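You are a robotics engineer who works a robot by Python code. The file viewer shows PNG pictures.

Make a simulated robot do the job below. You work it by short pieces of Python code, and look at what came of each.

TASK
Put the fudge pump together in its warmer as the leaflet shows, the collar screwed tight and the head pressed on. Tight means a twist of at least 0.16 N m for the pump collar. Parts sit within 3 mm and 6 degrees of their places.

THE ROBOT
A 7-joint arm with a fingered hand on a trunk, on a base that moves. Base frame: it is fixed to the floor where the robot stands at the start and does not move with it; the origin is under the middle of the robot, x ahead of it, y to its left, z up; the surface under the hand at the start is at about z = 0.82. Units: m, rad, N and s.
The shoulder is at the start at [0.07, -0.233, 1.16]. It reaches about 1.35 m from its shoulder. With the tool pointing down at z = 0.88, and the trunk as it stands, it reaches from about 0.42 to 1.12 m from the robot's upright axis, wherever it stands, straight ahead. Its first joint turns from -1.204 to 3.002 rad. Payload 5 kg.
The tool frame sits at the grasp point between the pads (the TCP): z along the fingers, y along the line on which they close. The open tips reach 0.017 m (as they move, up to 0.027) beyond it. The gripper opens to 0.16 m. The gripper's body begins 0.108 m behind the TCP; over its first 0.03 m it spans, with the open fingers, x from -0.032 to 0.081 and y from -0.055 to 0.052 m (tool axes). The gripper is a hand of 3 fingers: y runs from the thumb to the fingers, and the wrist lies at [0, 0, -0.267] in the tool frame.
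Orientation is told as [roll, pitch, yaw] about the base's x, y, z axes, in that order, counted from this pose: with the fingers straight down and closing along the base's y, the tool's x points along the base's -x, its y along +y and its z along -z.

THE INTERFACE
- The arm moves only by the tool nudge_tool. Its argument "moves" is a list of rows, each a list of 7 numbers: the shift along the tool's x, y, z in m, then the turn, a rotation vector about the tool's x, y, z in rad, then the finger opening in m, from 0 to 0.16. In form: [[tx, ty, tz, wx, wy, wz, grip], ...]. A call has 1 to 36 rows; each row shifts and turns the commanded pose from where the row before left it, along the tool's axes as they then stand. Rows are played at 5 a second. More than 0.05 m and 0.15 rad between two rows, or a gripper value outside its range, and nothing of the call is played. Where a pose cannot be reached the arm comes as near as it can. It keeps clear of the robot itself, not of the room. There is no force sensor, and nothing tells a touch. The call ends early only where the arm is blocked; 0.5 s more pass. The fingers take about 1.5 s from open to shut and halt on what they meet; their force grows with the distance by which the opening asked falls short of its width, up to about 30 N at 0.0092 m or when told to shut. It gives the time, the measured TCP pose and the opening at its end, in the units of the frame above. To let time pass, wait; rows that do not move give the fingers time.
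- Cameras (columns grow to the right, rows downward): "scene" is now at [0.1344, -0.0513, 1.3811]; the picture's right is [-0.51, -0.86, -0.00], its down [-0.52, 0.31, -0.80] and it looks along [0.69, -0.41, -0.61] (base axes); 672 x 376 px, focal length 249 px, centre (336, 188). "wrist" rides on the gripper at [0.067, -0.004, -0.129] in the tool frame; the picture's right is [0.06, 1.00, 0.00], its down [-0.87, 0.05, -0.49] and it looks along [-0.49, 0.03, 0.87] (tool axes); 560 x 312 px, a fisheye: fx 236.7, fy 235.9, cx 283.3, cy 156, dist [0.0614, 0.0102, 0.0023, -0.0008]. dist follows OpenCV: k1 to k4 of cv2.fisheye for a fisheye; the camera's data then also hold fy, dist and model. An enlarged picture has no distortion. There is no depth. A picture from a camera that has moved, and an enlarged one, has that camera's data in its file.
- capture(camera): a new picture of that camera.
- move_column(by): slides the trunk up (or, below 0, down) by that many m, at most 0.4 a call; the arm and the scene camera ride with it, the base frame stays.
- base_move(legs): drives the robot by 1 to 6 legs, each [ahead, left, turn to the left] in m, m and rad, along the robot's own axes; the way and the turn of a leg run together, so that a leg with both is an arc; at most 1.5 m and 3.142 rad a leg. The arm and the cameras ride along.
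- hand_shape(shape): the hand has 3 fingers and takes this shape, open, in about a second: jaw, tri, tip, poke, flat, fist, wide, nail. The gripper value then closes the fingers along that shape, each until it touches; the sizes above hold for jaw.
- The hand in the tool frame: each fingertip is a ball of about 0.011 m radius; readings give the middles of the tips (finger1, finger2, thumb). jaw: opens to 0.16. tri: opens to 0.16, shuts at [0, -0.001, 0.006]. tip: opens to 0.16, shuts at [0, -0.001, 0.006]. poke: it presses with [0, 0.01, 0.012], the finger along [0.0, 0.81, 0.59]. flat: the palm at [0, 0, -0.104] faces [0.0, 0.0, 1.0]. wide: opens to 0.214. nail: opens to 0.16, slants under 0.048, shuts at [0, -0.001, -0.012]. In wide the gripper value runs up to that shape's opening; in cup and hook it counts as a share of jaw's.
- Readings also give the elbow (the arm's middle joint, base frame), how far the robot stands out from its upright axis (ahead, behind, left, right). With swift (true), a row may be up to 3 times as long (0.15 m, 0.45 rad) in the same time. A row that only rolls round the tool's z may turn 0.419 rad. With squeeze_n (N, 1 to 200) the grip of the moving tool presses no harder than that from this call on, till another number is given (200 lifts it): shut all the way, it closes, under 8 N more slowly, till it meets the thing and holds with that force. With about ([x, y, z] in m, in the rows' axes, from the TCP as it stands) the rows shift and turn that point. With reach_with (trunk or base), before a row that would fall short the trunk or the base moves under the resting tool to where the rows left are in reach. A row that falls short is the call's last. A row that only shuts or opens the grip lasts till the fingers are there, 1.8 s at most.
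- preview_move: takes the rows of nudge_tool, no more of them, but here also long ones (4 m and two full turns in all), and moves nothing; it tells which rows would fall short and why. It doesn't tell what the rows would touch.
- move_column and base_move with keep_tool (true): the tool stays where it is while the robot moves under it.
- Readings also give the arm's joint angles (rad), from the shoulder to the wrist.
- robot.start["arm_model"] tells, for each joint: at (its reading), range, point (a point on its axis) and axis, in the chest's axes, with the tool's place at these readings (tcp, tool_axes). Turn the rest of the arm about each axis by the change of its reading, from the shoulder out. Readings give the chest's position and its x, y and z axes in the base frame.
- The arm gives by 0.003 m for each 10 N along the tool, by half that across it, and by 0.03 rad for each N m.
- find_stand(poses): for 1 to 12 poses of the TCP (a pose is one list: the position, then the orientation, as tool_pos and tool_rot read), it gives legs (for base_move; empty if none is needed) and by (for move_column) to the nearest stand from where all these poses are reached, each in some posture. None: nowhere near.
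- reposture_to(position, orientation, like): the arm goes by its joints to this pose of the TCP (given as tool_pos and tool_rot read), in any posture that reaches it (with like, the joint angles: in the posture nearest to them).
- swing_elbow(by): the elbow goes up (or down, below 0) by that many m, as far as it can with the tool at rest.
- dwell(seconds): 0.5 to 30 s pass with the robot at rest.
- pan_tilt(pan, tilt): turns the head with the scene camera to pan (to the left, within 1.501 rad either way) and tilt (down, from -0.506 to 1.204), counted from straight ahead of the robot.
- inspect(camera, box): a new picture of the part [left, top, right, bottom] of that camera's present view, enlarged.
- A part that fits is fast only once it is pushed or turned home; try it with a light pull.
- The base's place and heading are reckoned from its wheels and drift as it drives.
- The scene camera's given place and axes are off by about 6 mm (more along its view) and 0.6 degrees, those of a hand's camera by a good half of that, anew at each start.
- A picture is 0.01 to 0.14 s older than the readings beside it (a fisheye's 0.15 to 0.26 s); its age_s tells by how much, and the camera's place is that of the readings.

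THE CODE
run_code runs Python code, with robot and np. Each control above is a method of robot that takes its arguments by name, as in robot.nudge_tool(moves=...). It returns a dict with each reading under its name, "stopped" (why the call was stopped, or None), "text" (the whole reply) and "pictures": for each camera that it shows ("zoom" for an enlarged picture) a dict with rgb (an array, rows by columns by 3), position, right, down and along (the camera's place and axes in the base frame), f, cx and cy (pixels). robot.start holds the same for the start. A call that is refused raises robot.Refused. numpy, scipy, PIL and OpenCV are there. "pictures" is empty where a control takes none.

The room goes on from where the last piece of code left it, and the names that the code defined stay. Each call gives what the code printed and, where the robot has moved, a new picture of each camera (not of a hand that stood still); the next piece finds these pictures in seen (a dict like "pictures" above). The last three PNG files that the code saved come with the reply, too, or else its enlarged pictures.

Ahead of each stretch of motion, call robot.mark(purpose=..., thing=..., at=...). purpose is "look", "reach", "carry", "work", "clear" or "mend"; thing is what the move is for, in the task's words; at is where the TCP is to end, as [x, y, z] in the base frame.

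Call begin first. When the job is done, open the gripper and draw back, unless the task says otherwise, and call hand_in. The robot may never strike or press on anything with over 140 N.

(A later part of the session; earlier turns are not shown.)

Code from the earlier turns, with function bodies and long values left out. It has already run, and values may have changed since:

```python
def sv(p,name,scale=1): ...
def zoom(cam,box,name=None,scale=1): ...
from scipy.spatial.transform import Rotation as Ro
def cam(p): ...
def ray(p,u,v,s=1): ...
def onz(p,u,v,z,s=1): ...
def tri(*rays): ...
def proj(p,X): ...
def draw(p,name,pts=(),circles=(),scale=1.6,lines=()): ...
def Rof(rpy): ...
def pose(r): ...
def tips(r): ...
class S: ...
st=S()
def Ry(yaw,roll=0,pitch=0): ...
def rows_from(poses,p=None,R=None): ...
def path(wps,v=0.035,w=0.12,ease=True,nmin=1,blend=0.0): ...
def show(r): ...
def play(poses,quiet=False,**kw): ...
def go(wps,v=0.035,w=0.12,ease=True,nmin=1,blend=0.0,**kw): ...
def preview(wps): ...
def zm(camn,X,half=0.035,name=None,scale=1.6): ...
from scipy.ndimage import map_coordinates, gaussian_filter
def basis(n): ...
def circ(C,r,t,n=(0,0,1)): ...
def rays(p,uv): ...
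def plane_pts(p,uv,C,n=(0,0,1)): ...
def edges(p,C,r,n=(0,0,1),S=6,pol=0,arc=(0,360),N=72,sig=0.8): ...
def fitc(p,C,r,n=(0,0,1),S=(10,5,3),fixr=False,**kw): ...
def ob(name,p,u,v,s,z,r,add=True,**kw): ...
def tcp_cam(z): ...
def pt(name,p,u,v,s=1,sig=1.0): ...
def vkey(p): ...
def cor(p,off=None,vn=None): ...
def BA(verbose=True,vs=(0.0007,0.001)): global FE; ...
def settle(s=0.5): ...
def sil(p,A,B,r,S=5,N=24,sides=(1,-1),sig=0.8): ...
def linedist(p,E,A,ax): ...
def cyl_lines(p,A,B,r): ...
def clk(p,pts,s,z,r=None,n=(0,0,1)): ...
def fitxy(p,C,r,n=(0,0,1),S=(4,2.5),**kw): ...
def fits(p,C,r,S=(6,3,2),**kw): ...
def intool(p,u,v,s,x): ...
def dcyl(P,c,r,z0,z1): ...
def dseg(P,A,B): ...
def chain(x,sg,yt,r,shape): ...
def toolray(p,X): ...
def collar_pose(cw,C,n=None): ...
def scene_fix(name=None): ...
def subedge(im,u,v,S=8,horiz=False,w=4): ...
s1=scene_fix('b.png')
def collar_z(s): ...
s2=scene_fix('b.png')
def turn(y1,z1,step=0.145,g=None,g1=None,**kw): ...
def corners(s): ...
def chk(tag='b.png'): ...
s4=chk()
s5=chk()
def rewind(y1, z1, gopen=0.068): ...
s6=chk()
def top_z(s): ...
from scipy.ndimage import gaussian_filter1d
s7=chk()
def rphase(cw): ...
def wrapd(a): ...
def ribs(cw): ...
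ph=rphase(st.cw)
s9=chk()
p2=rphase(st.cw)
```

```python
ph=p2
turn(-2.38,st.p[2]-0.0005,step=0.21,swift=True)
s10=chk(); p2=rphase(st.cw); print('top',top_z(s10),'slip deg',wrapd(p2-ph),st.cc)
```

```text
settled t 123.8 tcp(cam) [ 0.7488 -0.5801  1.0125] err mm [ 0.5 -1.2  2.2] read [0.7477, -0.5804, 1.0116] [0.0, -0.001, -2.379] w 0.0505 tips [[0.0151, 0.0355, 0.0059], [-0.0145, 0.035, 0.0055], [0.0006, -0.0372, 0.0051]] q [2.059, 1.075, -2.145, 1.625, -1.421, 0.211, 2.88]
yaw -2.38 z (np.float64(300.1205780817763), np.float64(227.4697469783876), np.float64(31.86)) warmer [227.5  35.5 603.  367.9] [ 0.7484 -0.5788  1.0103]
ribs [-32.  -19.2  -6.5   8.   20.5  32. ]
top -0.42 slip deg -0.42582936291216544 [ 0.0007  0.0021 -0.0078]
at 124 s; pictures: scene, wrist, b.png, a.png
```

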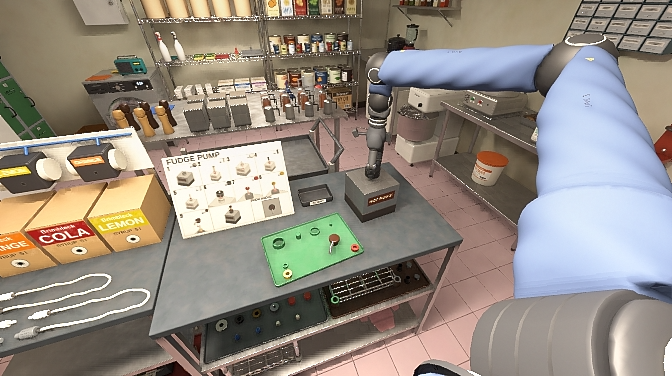

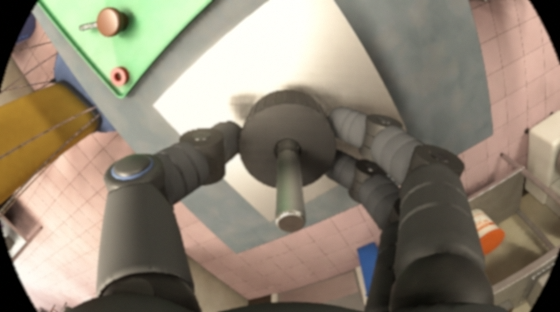

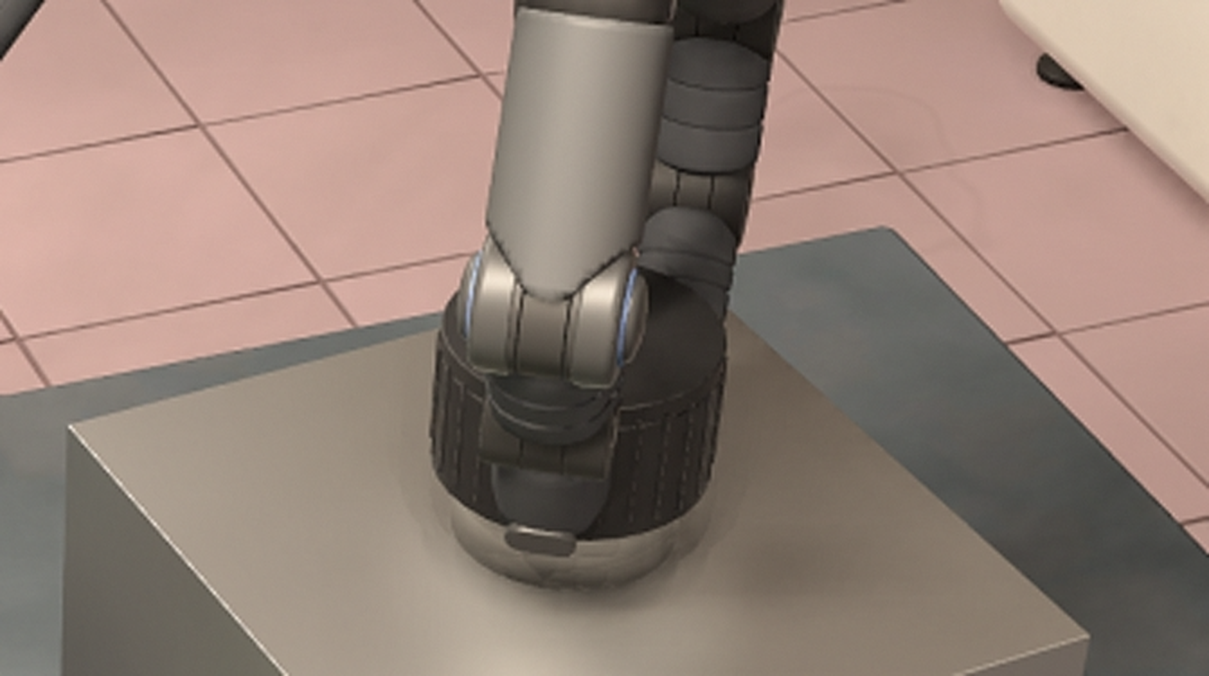

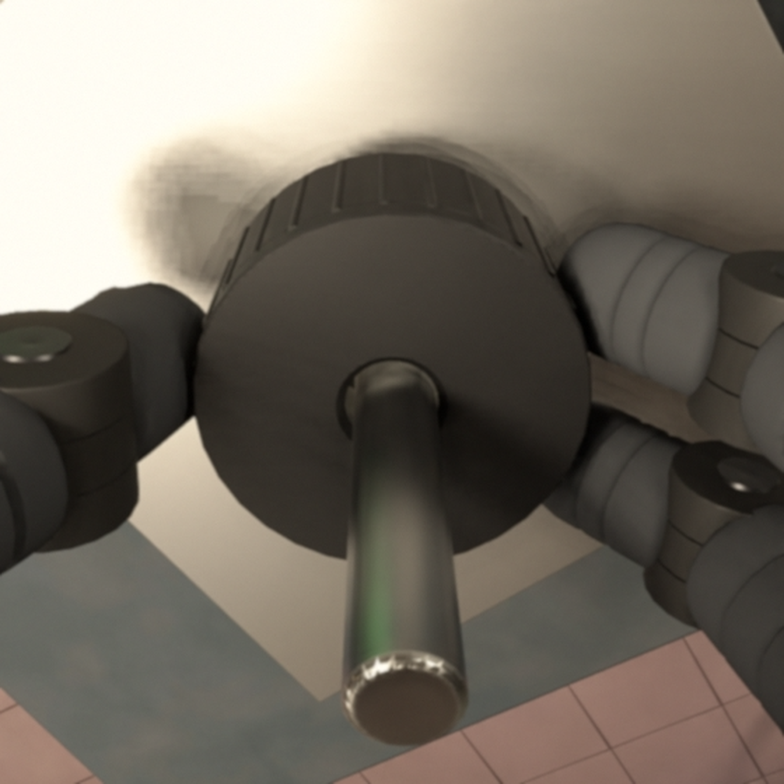

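```python
rewind(3.33,1.0108)
play([(st.p,st.R,0.0)],quiet=True,squeeze_n=6)
s11=chk(); ph=rphase(st.cw); print('top',top_z(s11),st.cc)
turn(2.2,st.p[2]-0.0008,step=0.19,swift=True)
s12=chk(); p2=rphase(st.cw); print('top',top_z(s12),'slip deg',wrapd(p2-ph),st.cc)
```

```text
t 128.8 stopped None pos [ 0.7484 -0.58    1.0104] rot [-0.001, 0.002, -2.953] w 0.0671 | err mm [-1.1 -2.  -0.4] mrad [ 1.4 -1.8  0.2]
  q [2.251, 0.986, -2.475, 1.651, -1.232, 0.323, -2.773] tips [[0.0149, 0.0437, 0.0054], [-0.0155, 0.0437, 0.0059], [-0.0004, -0.046, 0.0046]] chest [0.0048, -0.0082, 1.3094]
settled t 130.9 tcp(cam) [ 0.7489 -0.5793  1.0118] err mm [-0.6 -1.3  1. ] read [0.7482, -0.58, 1.0106] [-0.003, 0.0, -2.957] w 0.0511 tips [[0.0144, 0.036, 0.0051], [-0.0149, 0.036, 0.0063], [-0.0005, -0.0364, 0.0045]] q [2.251, 0.986, -2.475, 1.651, -1.232, 0.323, -2.772]
yaw 3.33 z (np.float64(301.03198968430985), np.float64(228.1880262377499), np.float64(31.95)) warmer [228.2  34.8 602.7 368.8] [ 0.7495 -0.578   1.0108]
ribs [-38.8 -25.8 -13.5  -0.8  12.8  25.8]
Traceback (most recent call last):
  File "code70", line 4, in <module>
    s11=chk(); ph=rphase(st.cw); print('top',top_z(s11),st.cc)
                                             ~~~~~^^^^^
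  File "code66", line 5, in top_z
    pr=g[205:240,340:349].mean(1); h=pr-gaussian_filter1d(pr,3); i=h.argmax(); j=np.arange(i-1,i+2); w=h[j]-h[j].min()
                                                                                                       ~^^^
IndexError: index 35 is out of bounds for axis 0 with size 35
at 131 s; pictures: scene, wrist, b.png, a.png
```

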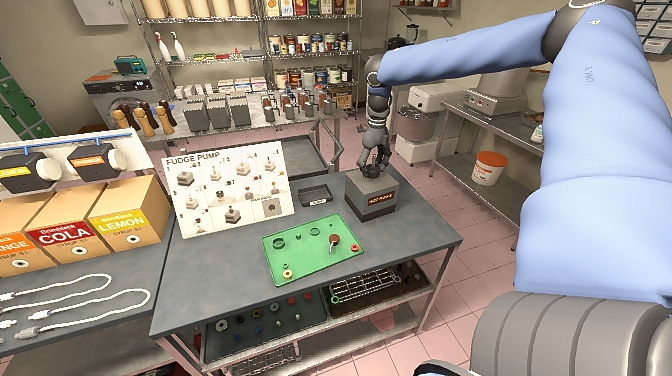

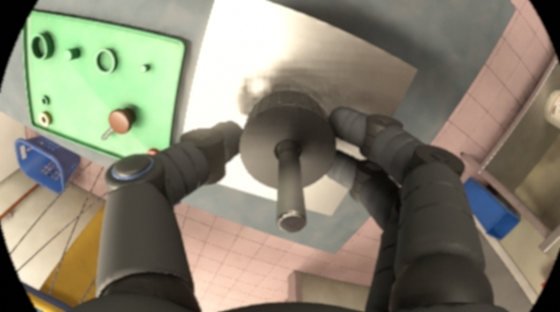

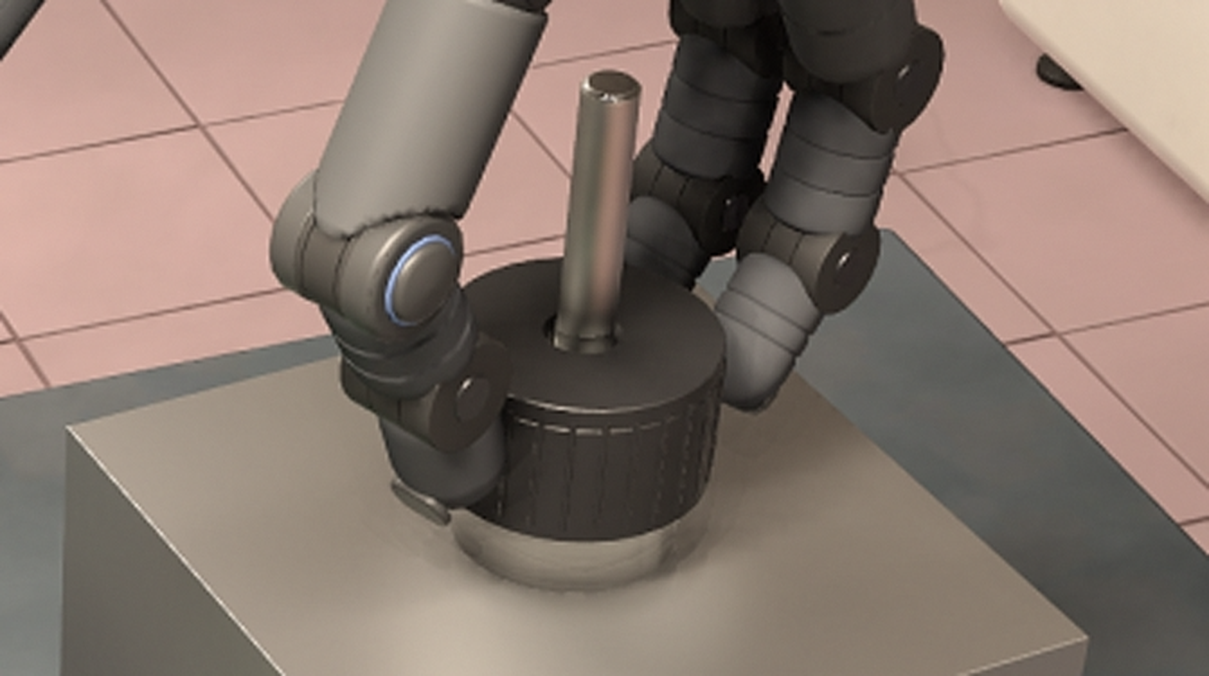

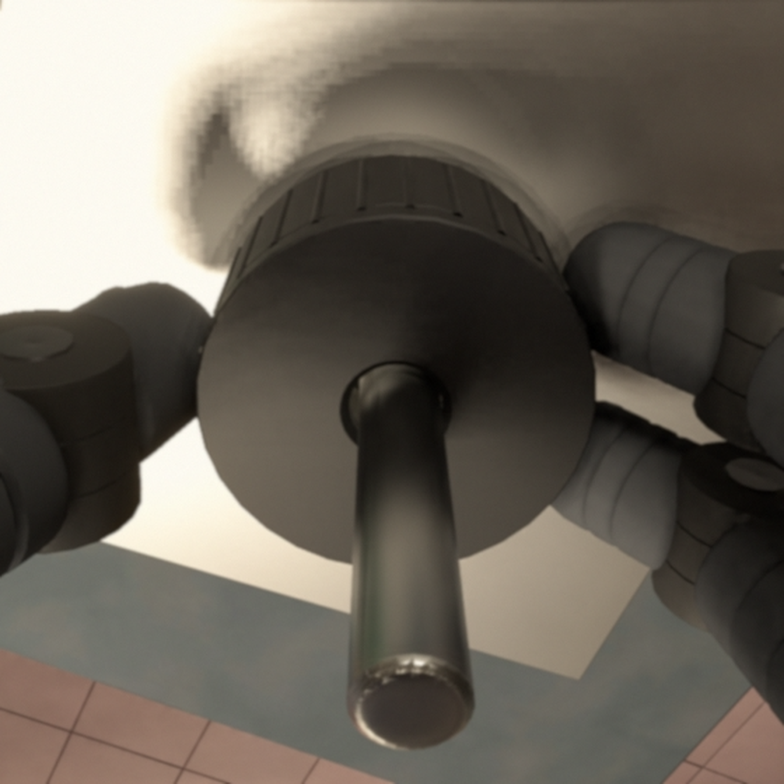

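```python
zb=collar_z(s11)[2]
for y1 in (2.2,1.4):
    dy=st.yaw-y1
    turn(y1,st.p[2]-0.00048*dy,step=0.19,swift=True)
    s12=chk(); p2=rphase(st.cw); z2=collar_z(s12)[2]; print('advance',z2-zb,'expected',0.477*dy,'slip deg',wrapd(p2-ph),st.cc)
    if abs(wrapd(p2-ph))>1.5 or z2-zb<0.477*dy-0.25 or abs(corners(s12)[1]-35)>2.5: break
    ph=p2; zb=z2
```

```text
settled t 133.0 tcp(cam) [ 0.7525 -0.58    1.0117] err mm [ 0.5 -1.5  1.5] read [0.7505, -0.5802, 1.011] [-0.005, -0.001, 2.198] w 0.0504 tips [[0.0144, 0.036, 0.0051], [-0.0143, 0.0371, 0.0059], [0.0003, -0.0358, 0.0049]] q [2.14, 1.038, -2.288, 1.625, -1.339, 0.26, -1.681]
yaw 2.2 z (np.float64(307.2789006085935), np.float64(232.38517204318387), np.float64(32.85)) warmer [232.4  34.3 601.9 371.1] [ 0.752  -0.5786  1.0103]
ribs [-38.5 -25.2 -12.2  -0.5  14.3  26. ]
advance 0.9000000000000021 expected 0.5390099999999999 slip deg 0.7797347244851265 [-0.0007  0.0028 -0.0078]
settled t 134.9 tcp(cam) [ 0.7525 -0.5805  1.0104] err mm [-0.2 -0.2  0.5] read [0.7512, -0.582, 1.0104] [0.001, -0.004, 1.397] w 0.0503 tips [[0.0144, 0.036, 0.0051], [-0.0143, 0.0371, 0.0059], [0.0003, -0.0358, 0.0049]] q [2.1, 1.054, -2.218, 1.614, -1.382, 0.239, -0.895]
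yaw 1.4 z (np.float64(297.9686966630454), np.float64(226.1820196219315), np.float64(31.49)) warmer [226.2  34.4 602.  366.3] [ 0.7527 -0.5803  1.0099]
ribs [-38.8 -25.8 -13.8   0.5  12.8  25.5  39.2]
advance -1.360000000000003 expected 0.3816000000000001 slip deg -0.6388632753161616 [ 0.0002  0.003  -0.0078]
at 135 s; pictures: scene, wrist, b.png, a.png
```

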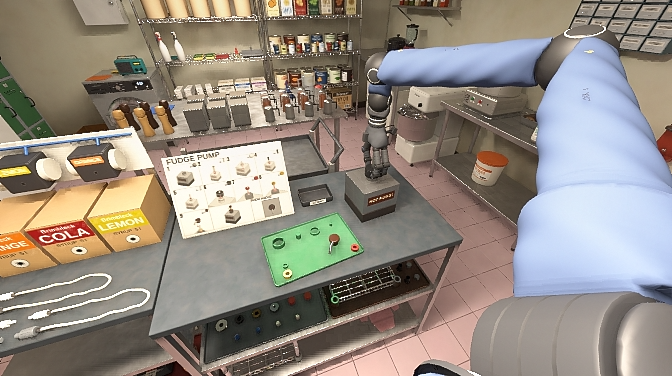

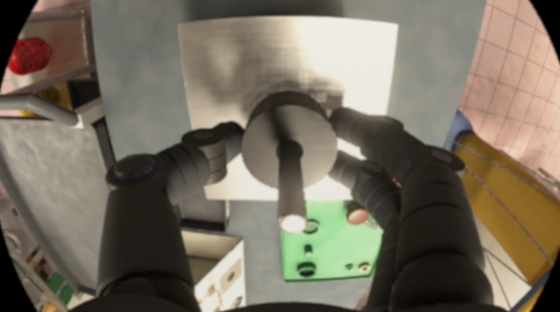

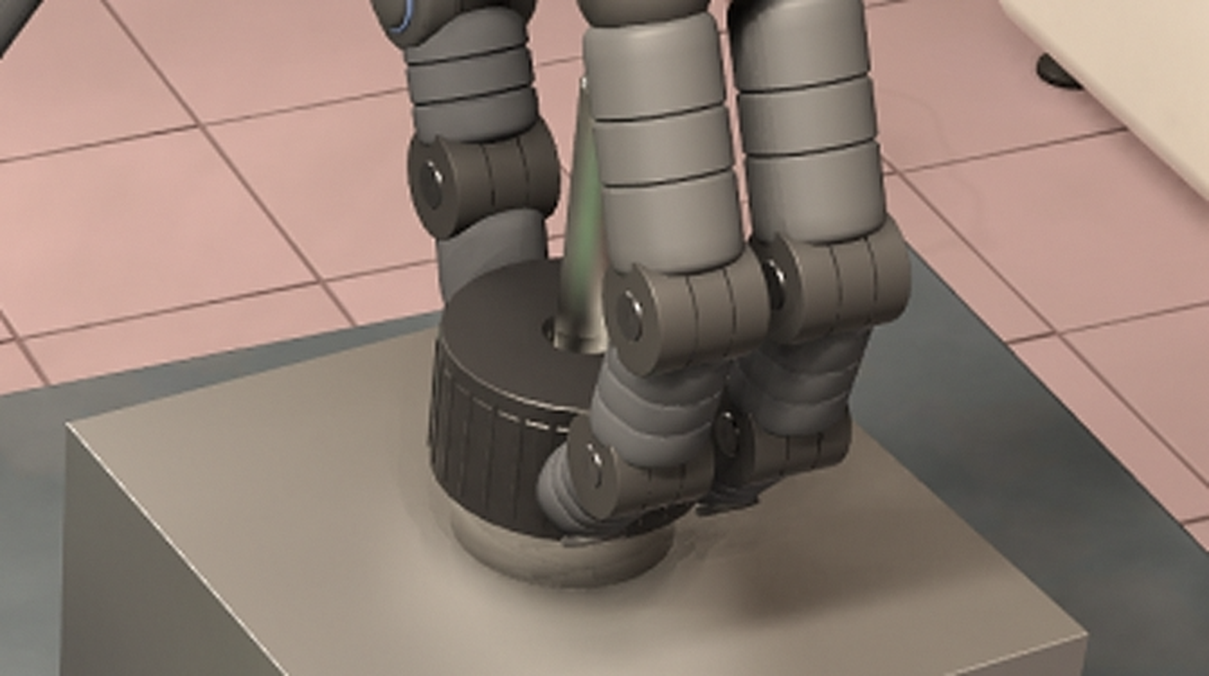

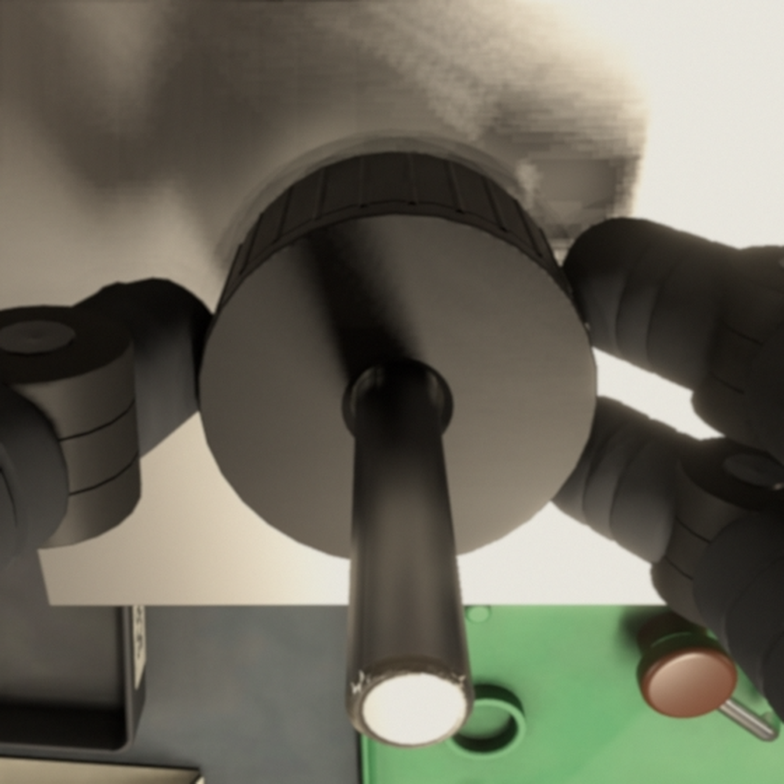

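```python
ph=p2
for y1 in (0.2,-0.8,-1.7):
    dy=st.yaw-y1
    turn(y1,st.p[2]-0.00048*dy,step=0.2,swift=True)
    s12=chk(); p2=rphase(st.cw); z2=collar_z(s12)[2]; print('z',z2,'slip deg',wrapd(p2-ph),st.cc)
    if abs(wrapd(p2-ph))>1.3 or abs(corners(s12)[1]-35)>2.5 or abs(st.last['tool_rot'][2]-y1)>0.006: break
    ph=p2
```

```text
settled t 137.0 tcp(cam) [ 0.7512 -0.5824  1.0102] err mm [0.1 0.1 1. ] read [0.7504, -0.5838, 1.01] [0.003, -0.005, 0.199] w 0.0506 tips [[0.0148, 0.0366, 0.0059], [-0.0143, 0.0371, 0.0059], [0.0003, -0.0358, 0.0049]] q [2.094, 1.065, -2.208, 1.62, -1.386, 0.23, 0.3]
yaw 0.2 z (np.float64(302.6073264254395), np.float64(226.36198674709124), np.float64(33.44)) warmer [226.4  34.3 601.6 366.7] [ 0.7512 -0.5826  1.0093]
ribs [-38.8 -26.3 -11.8   0.8  12.8  25.8  36.2]
z 33.44 slip deg 0.4182726187929111 [ 0.      0.0032 -0.0078]
settled t 138.8 tcp(cam) [ 0.7475 -0.5829  1.0095] err mm [-1.4 -0.6  0.7] read [0.7476, -0.5836, 1.0082] [0.0, 0.001, -0.8] w 0.0506 tips [[0.0156, 0.0362, 0.0062], [-0.0143, 0.0371, 0.0059], [0.0003, -0.0358, 0.0049]] q [2.089, 1.066, -2.203, 1.623, -1.389, 0.227, 1.3]
yaw -0.8 z (np.float64(307.4858368656661), np.float64(230.2672768797974), np.float64(33.87)) warmer [230.3  35.2 602.3 370.4] [ 0.7489 -0.5823  1.0088]
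ribs [-38.8 -25.2 -12.8  -0.2  13.   26.3]
z 33.87 slip deg -0.039782564147859745 [ 0.0003  0.0027 -0.0078]
settled t 140.7 tcp(cam) [ 0.7479 -0.5813  1.0098] err mm [ 0.1 -0.9  1.4] read [0.7473, -0.5816, 1.0091] [0.0, 0.006, -1.697] w 0.0507 tips [[0.0156, 0.0362, 0.0062], [-0.0151, 0.0358, 0.0057], [0.0006, -0.0371, 0.0044]] q [2.087, 1.066, -2.197, 1.623, -1.391, 0.23, 2.197]
yaw -1.7 z (np.float64(307.4351163756255), np.float64(229.34596922257256), np.float64(34.25)) warmer [229.3  35.3 602.5 369.2] [ 0.7479 -0.5804  1.0084]
ribs [-38.5 -25.2 -12.2   1.8  13.   25.8  36.2]
z 34.25 slip deg 0.40961178828308764 [ 0.0003  0.0016 -0.0078]
at 141 s; pictures: scene, wrist, b.png, a.png
```

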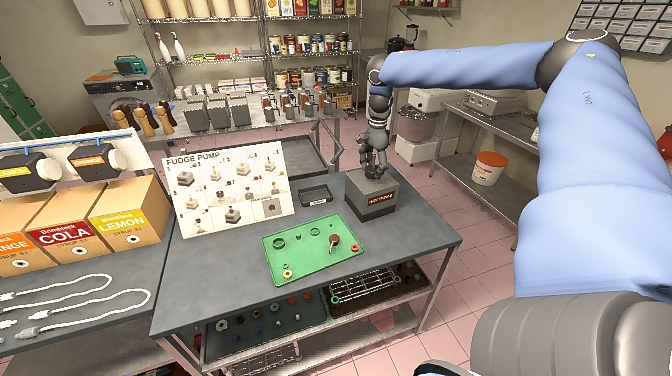

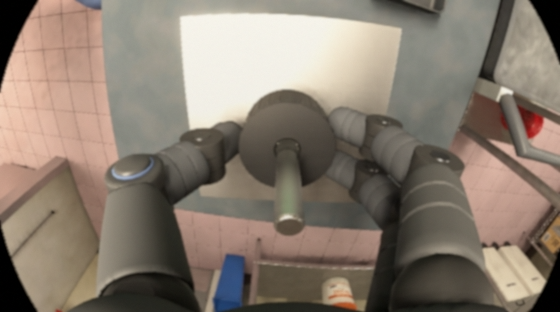

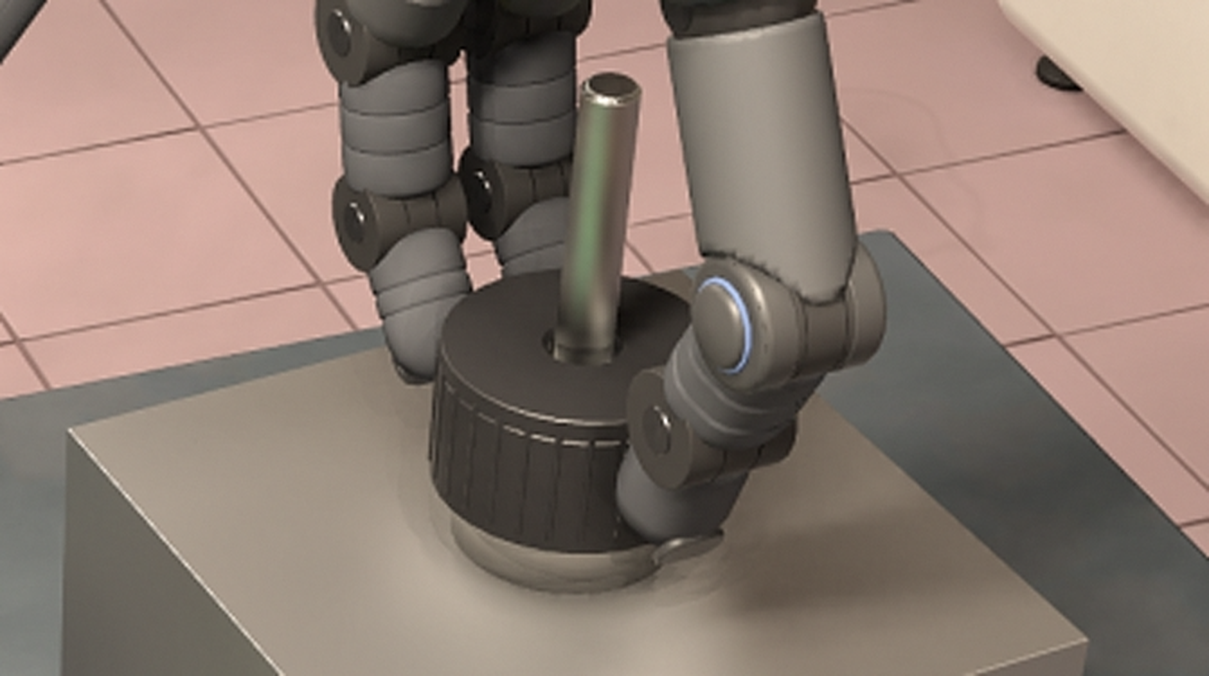

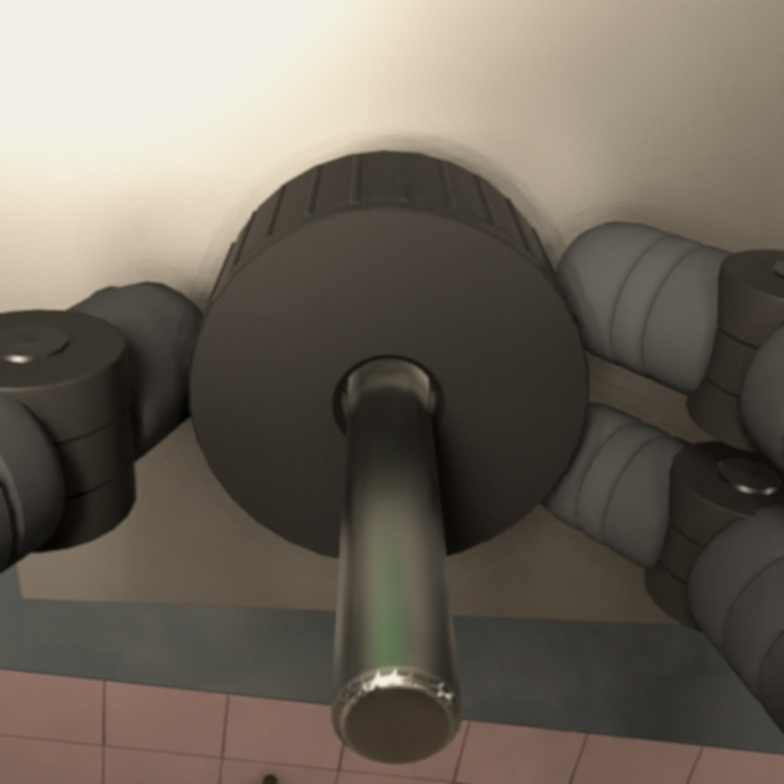

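```python
ph=p2
turn(-2.4,st.p[2]-0.0003,step=0.18,swift=True)
s13=chk(); p2=rphase(st.cw); print('slip deg',wrapd(p2-ph),st.cc)
```

```text
settled t 142.4 tcp(cam) [ 0.7483 -0.5811  1.01  ] err mm [-0.1 -2.3  1.9] read [0.7484, -0.5813, 1.0085] [0.002, 0.002, -2.403] w 0.0507 tips [[0.0155, 0.0353, 0.0059], [-0.0148, 0.035, 0.0065], [0.0006, -0.0371, 0.0044]] q [2.056, 1.075, -2.149, 1.623, -1.414, 0.208, 2.904]
yaw -2.4 z (np.float64(307.6094099074606), np.float64(228.91660405118998), np.float64(34.51)) warmer [228.9  35.1 602.3 368.7] [ 0.7484 -0.5788  1.0081]
ribs [-26.  -13.5  -1.5  13.5  24.8  37.2]
slip deg -1.1757071721979555 [ 0.0007  0.0015 -0.0078]
at 142 s; pictures: scene, wrist, b.png, a.png
```

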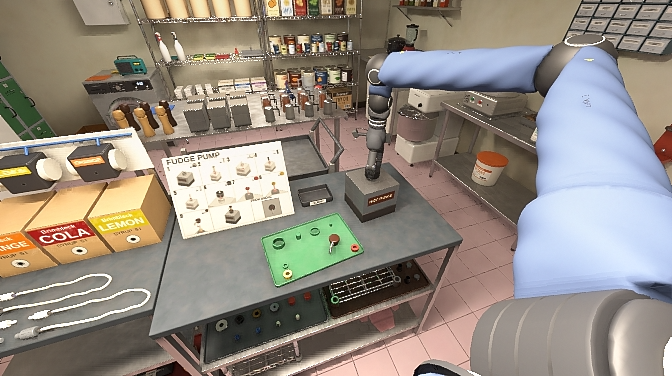

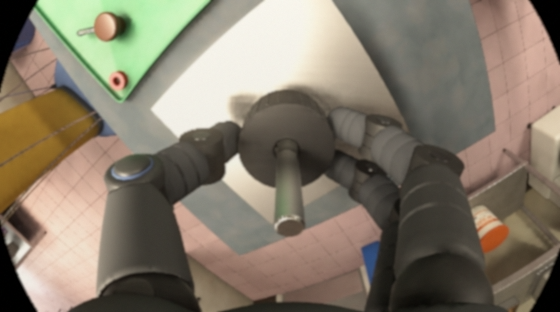

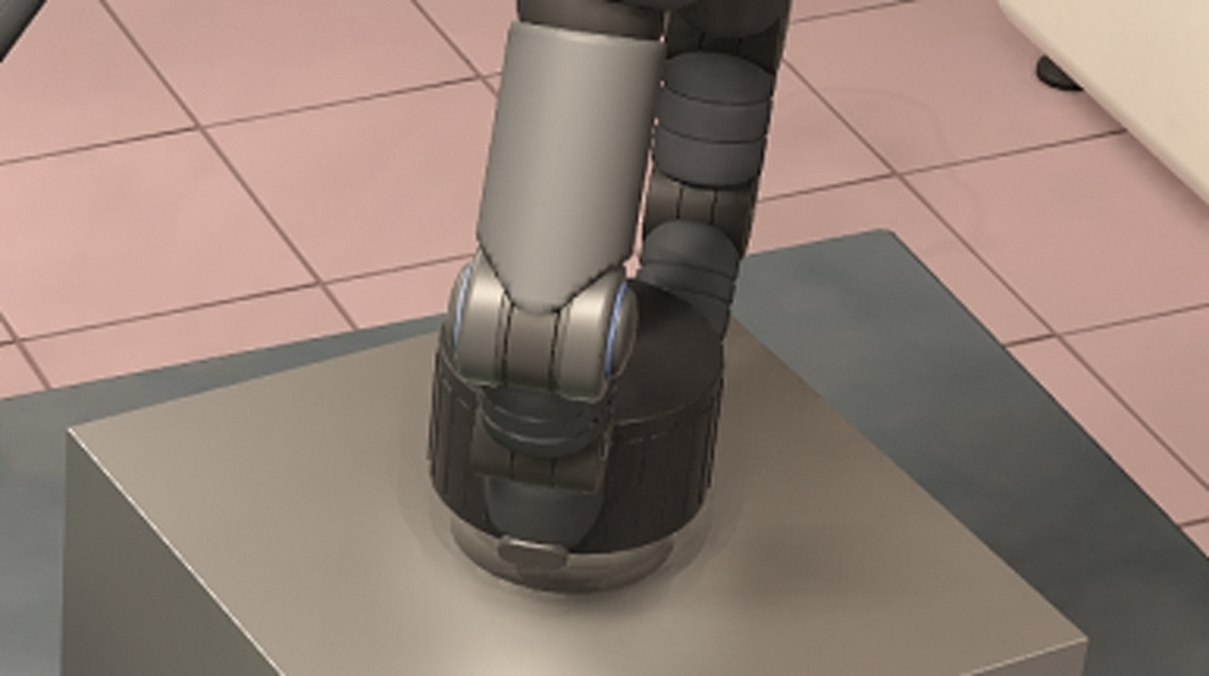

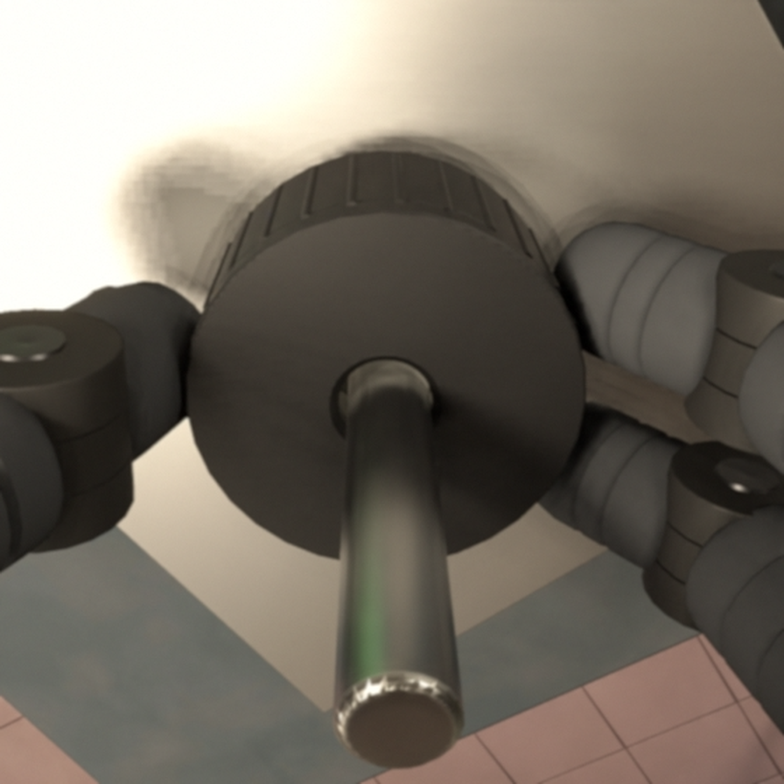

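```python
rewind(3.33,1.0083)
play([(st.p,st.R,0.0)],quiet=True,squeeze_n=6)
s14=chk(); ph=rphase(st.cw); print(st.cc)
for y1 in (2.5,1.9,1.3):
    dy=st.yaw-y1
    turn(y1,st.p[2]-0.00048*dy,step=0.149)
    s15=chk(); p2=rphase(st.cw); z2=collar_z(s15)[2]; print('z',z2,'slip deg',wrapd(p2-ph),st.cc)
    if abs(wrapd(p2-ph))>1.3 or abs(corners(s15)[1]-35)>2.5 or abs(st.last['tool_rot'][2]-y1)>0.006: break
    ph=p2
```

```text
t 147.4 stopped None pos [ 0.7503 -0.5807  1.0078] rot [-0.002, 0.002, -2.95] w 0.0673 | err mm [ 0.8 -2.7 -0.5] mrad [ 2.3 -1.6  3.2]
  q [2.251, 0.986, -2.48, 1.651, -1.225, 0.323, -2.775] tips [[0.0143, 0.044, 0.0055], [-0.0151, 0.0443, 0.0056], [0.0004, -0.0461, 0.0048]] chest [0.0053, -0.0079, 1.3097]
settled t 149.2 tcp(cam) [ 0.7496 -0.5801  1.0098] err mm [ 0.1 -2.1  1.5] read [0.7503, -0.5809, 1.0076] [-0.001, 0.0, -2.955] w 0.0502 tips [[0.0153, 0.0364, 0.006], [-0.015, 0.0355, 0.0056], [0.0005, -0.0372, 0.0051]] q [2.251, 0.986, -2.48, 1.649, -1.223, 0.323, -2.772]
yaw 3.33 z (np.float64(307.4010826745324), np.float64(228.65461577264477), np.float64(34.54)) warmer [228.7  35.3 602.8 368.7] [ 0.7495 -0.578   1.0083]
ribs [-31.  -19.2  -6.8   8.   20.2  33.5]
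[-0.0004  0.0014 -0.0078]
settled t 151.7 tcp(cam) [ 0.7506 -0.5798  1.0093] err mm [-0.8 -1.7  1.4] read [0.7497, -0.5805, 1.0079] [0.002, 0.005, 2.5] w 0.0498 tips [[0.0153, 0.0364, 0.006], [-0.015, 0.0355, 0.0056], [0.0005, -0.0372, 0.0051]] q [2.154, 1.035, -2.307, 1.634, -1.332, 0.258, -1.974]
yaw 2.5 z (np.float64(306.0577584578349), np.float64(226.16340756748454), np.float64(35.04)) warmer [226.2  34.8 602.8 366.9] [ 0.7514 -0.5781  1.0079]
ribs [-31.8 -19.   -7.5   7.3  19.   32.2]
z 35.04 slip deg -0.7528816500771738 [-0.0003  0.0018 -0.0078]
settled t 153.6 tcp(cam) [ 0.7515 -0.5812  1.0087] err mm [-1.  -2.   1.1] read [0.7507, -0.5818, 1.0077] [0.005, -0.001, 1.899] w 0.0495 tips [[0.0153, 0.0364, 0.006], [-0.015, 0.0355, 0.0056], [0.0005, -0.0372, 0.0051]] q [2.122, 1.044, -2.264, 1.621, -1.356, 0.251, -1.389]
yaw 1.9 z (np.float64(309.9630226221334), np.float64(229.25323048019715), np.float64(35.4)) warmer [229.3  34.3 601.9 369. ] [ 0.7524 -0.5791  1.0076]
ribs [-33.2 -21.   -9.    5.5  17.8  31. ]
z 35.4 slip deg -1.5148846982579656 [-0.0003  0.0021 -0.0078]
at 154 s; pictures: scene, wrist, b.png, a.png
```

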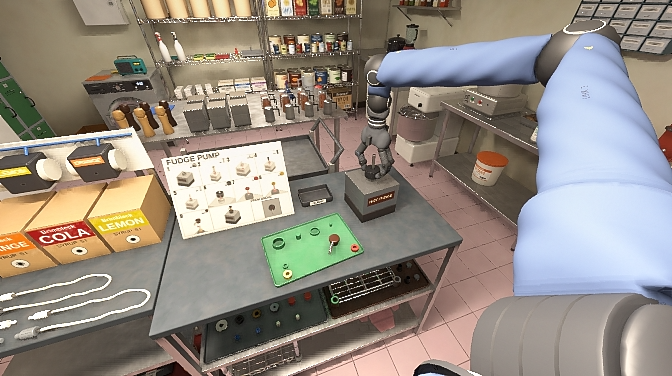

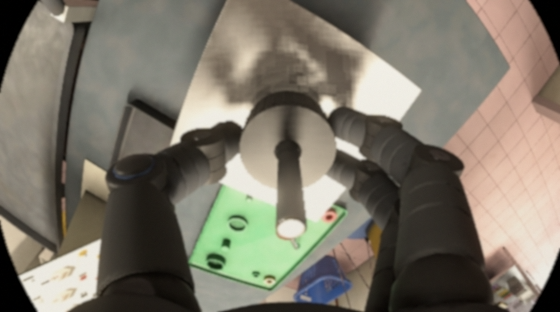

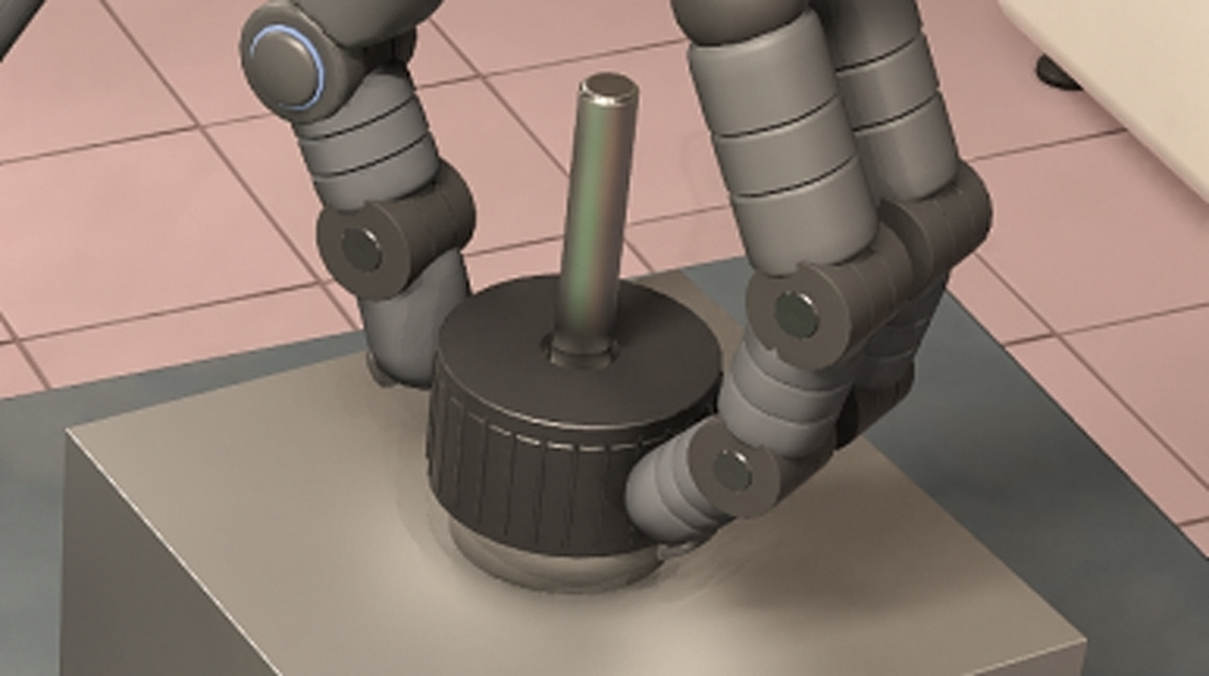

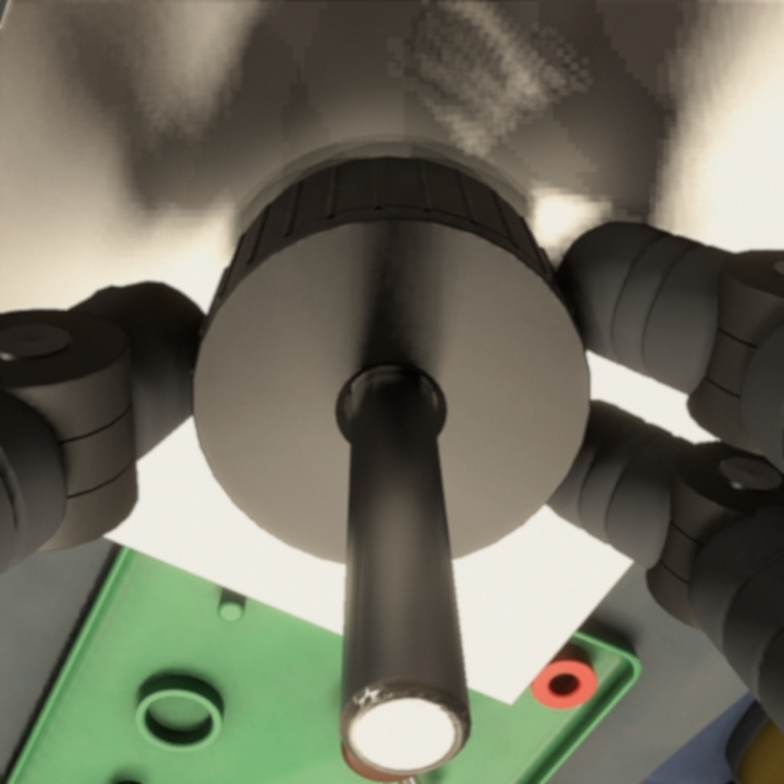

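```python
def yawerr():
    o,Rc=cam(st.w); RC=Ro.from_rotvec([-0.4115,-0.3864,1.4724]).as_matrix(); Rt=Rc@RC.T
    return Ro.from_matrix(Rt@st.R.T).as_rotvec()[2]
ph=p2; print(yawerr())
for k in range(3):
    turn(st.yaw-0.14,st.p[2],step=0.149)
    s16=chk(); p2=rphase(st.cw); sl=(p2-ph-2)%12.857-12.857+2
    print('z',collar_z(s16)[2],'slip deg',sl,'yaw err',st.last['tool_rot'][2]-st.yaw,yawerr(),st.cc); ph=p2
    if sl<-4: break
```

```text
0.0011291247581161408
settled t 154.6 tcp(cam) [ 0.7523 -0.5819  1.0082] err mm [-0.2 -2.4  0.6] read [0.7515, -0.5832, 1.0086] [0.0, 0.004, 1.762] w 0.049 tips [[0.0153, 0.0364, 0.006], [-0.0152, 0.0373, 0.0059], [-0.0007, -0.0364, 0.0047]] q [2.112, 1.049, -2.244, 1.621, -1.365, 0.239, -1.253]
yaw 1.7599999999999998 z (np.float64(309.9777588817215), np.float64(229.20727933048053), np.float64(35.43)) warmer [229.2  34.1 601.6 368.9] [ 0.7526 -0.5795  1.0076]
ribs [-36.  -24.2 -11.8   2.8  14.8  28. ]
z 35.43 slip deg -3.032190375346067 yaw err 0.002000000000000224 0.004519940423907719 [-0.0007  0.0028 -0.0078]
settled t 155.7 tcp(cam) [ 0.7513 -0.5812  1.0092] err mm [-1.4 -1.4  1.6] read [0.7511, -0.5829, 1.0087] [0.0, 0.001, 1.626] w 0.049 tips [[0.0153, 0.0364, 0.006], [-0.0148, 0.0355, 0.0064], [-0.0007, -0.0364, 0.0047]] q [2.101, 1.052, -2.227, 1.621, -1.375, 0.236, -1.119]
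yaw 1.6199999999999997 z (np.float64(310.08030835982896), np.float64(229.33819037900216), np.float64(35.41)) warmer [229.3  35.  602.8 370. ] [ 0.7527 -0.5798  1.0076]
ribs [-28.  -15.   -2.2  10.5  23.8  37. ]
z 35.41 slip deg -4.099927658791322 yaw err 0.006000000000000227 0.004862197567917245 [-0.      0.0025 -0.0078]
at 156 s; pictures: scene, wrist, b.png, a.png
```

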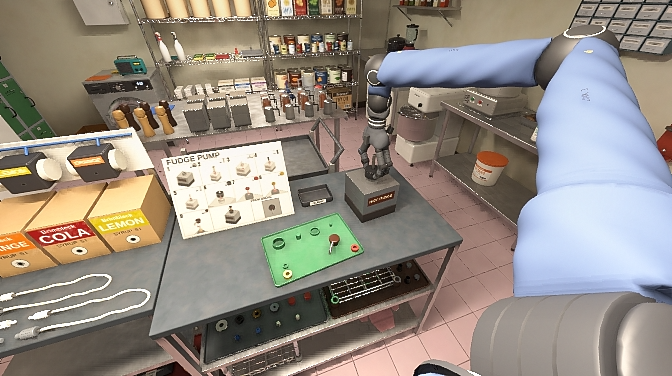

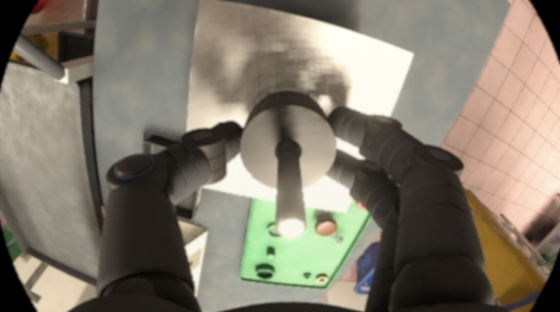

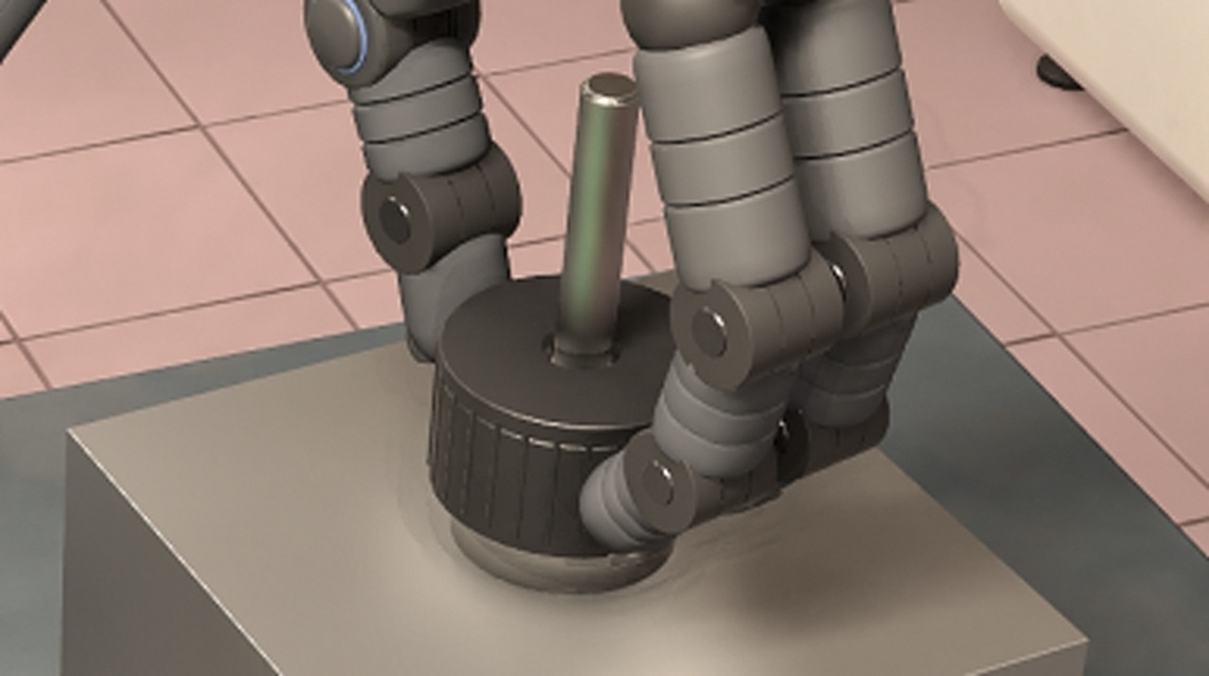

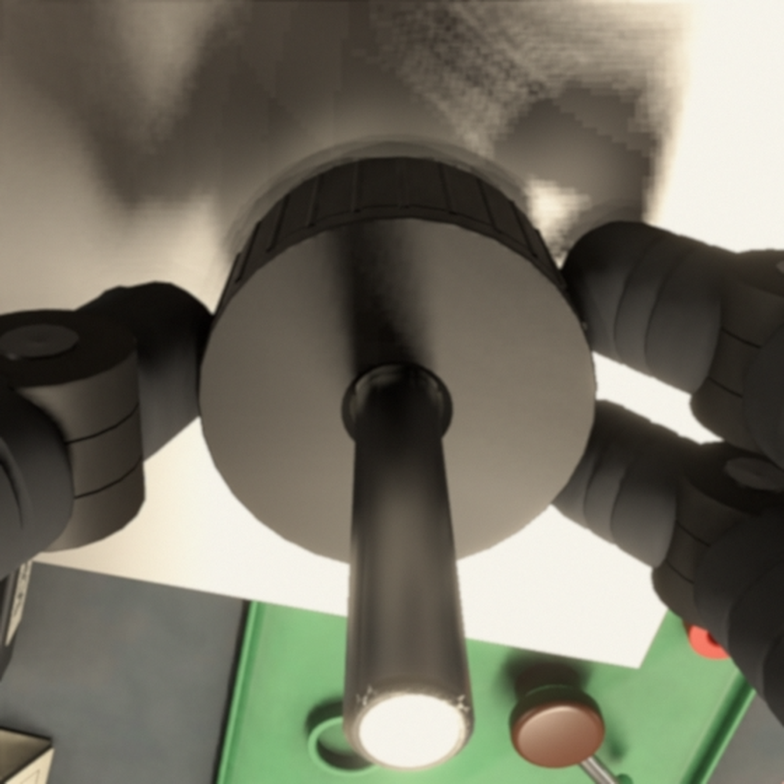

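```python
play([(st.p,st.R,0.0)],quiet=True,squeeze_n=13)
for k in range(2):
    r=turn(st.yaw-0.10,st.p[2],step=0.051); e0=r['tool_rot'][2]-st.yaw
    s17=chk(); p2=rphase(st.cw); sl=(p2-ph-2)%12.857-12.857+2
    print('z',collar_z(s17)[2],'slip deg',sl,'yaw err',e0,st.last['tool_rot'][2]-st.yaw,yawerr(),st.cc); ph=p2
    if yawerr()>0.0085 or abs(corners(s17)[1]-35)>2: break
```

```text
settled t 158.3 tcp(cam) [ 0.7517 -0.582   1.0081] err mm [-1.  -2.   0.5] read [0.7515, -0.5831, 1.0086] [0.002, -0.002, 1.519] w 0.0481 tips [[0.015, 0.0357, 0.0063], [-0.0148, 0.0355, 0.0064], [0.0003, -0.0345, 0.0057]] q [2.101, 1.051, -2.232, 1.614, -1.37, 0.243, -1.014]
yaw 1.5199999999999996 z (np.float64(256.86423609664723), np.float64(230.67565101276512), np.float64(11.49)) warmer [230.7  33.9 601.2 370.4] [ 0.7527 -0.58    1.0076]
ribs [-27.  -15.   -0.5  11.5  24.5  37.8]
z 11.49 slip deg 0.8807995780449467 yaw err -0.0009999999999996678 -0.0009999999999996678 -0.0025395685895235583 [-0.0002  0.0029 -0.0078]
settled t 159.4 tcp(cam) [ 0.7541 -0.5817  1.008 ] err mm [ 1.4 -1.5  0.4] read [0.7514, -0.5834, 1.0085] [0.003, 0.0, 1.416] w 0.0481 tips [[0.015, 0.0357, 0.0063], [-0.0148, 0.0355, 0.0064], [0.0003, -0.0345, 0.0057]] q [2.093, 1.051, -2.22, 1.613, -1.381, 0.239, -0.916]
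yaw 1.4199999999999995 z (np.float64(307.3354838325126), np.float64(230.86306751967007), np.float64(33.54)) warmer [230.9  34.4 602.  370.9] [ 0.7527 -0.5803  1.0076]
ribs [-27.2 -14.8  -1.   11.2  24.2  37.8]
z 33.54 slip deg -0.22120280693798655 yaw err 0.006000000000000449 -0.0039999999999995595 -0.0019244671254890085 [-0.0002  0.0034 -0.0078]
at 159 s; pictures: scene, wrist, b.png, a.png
```

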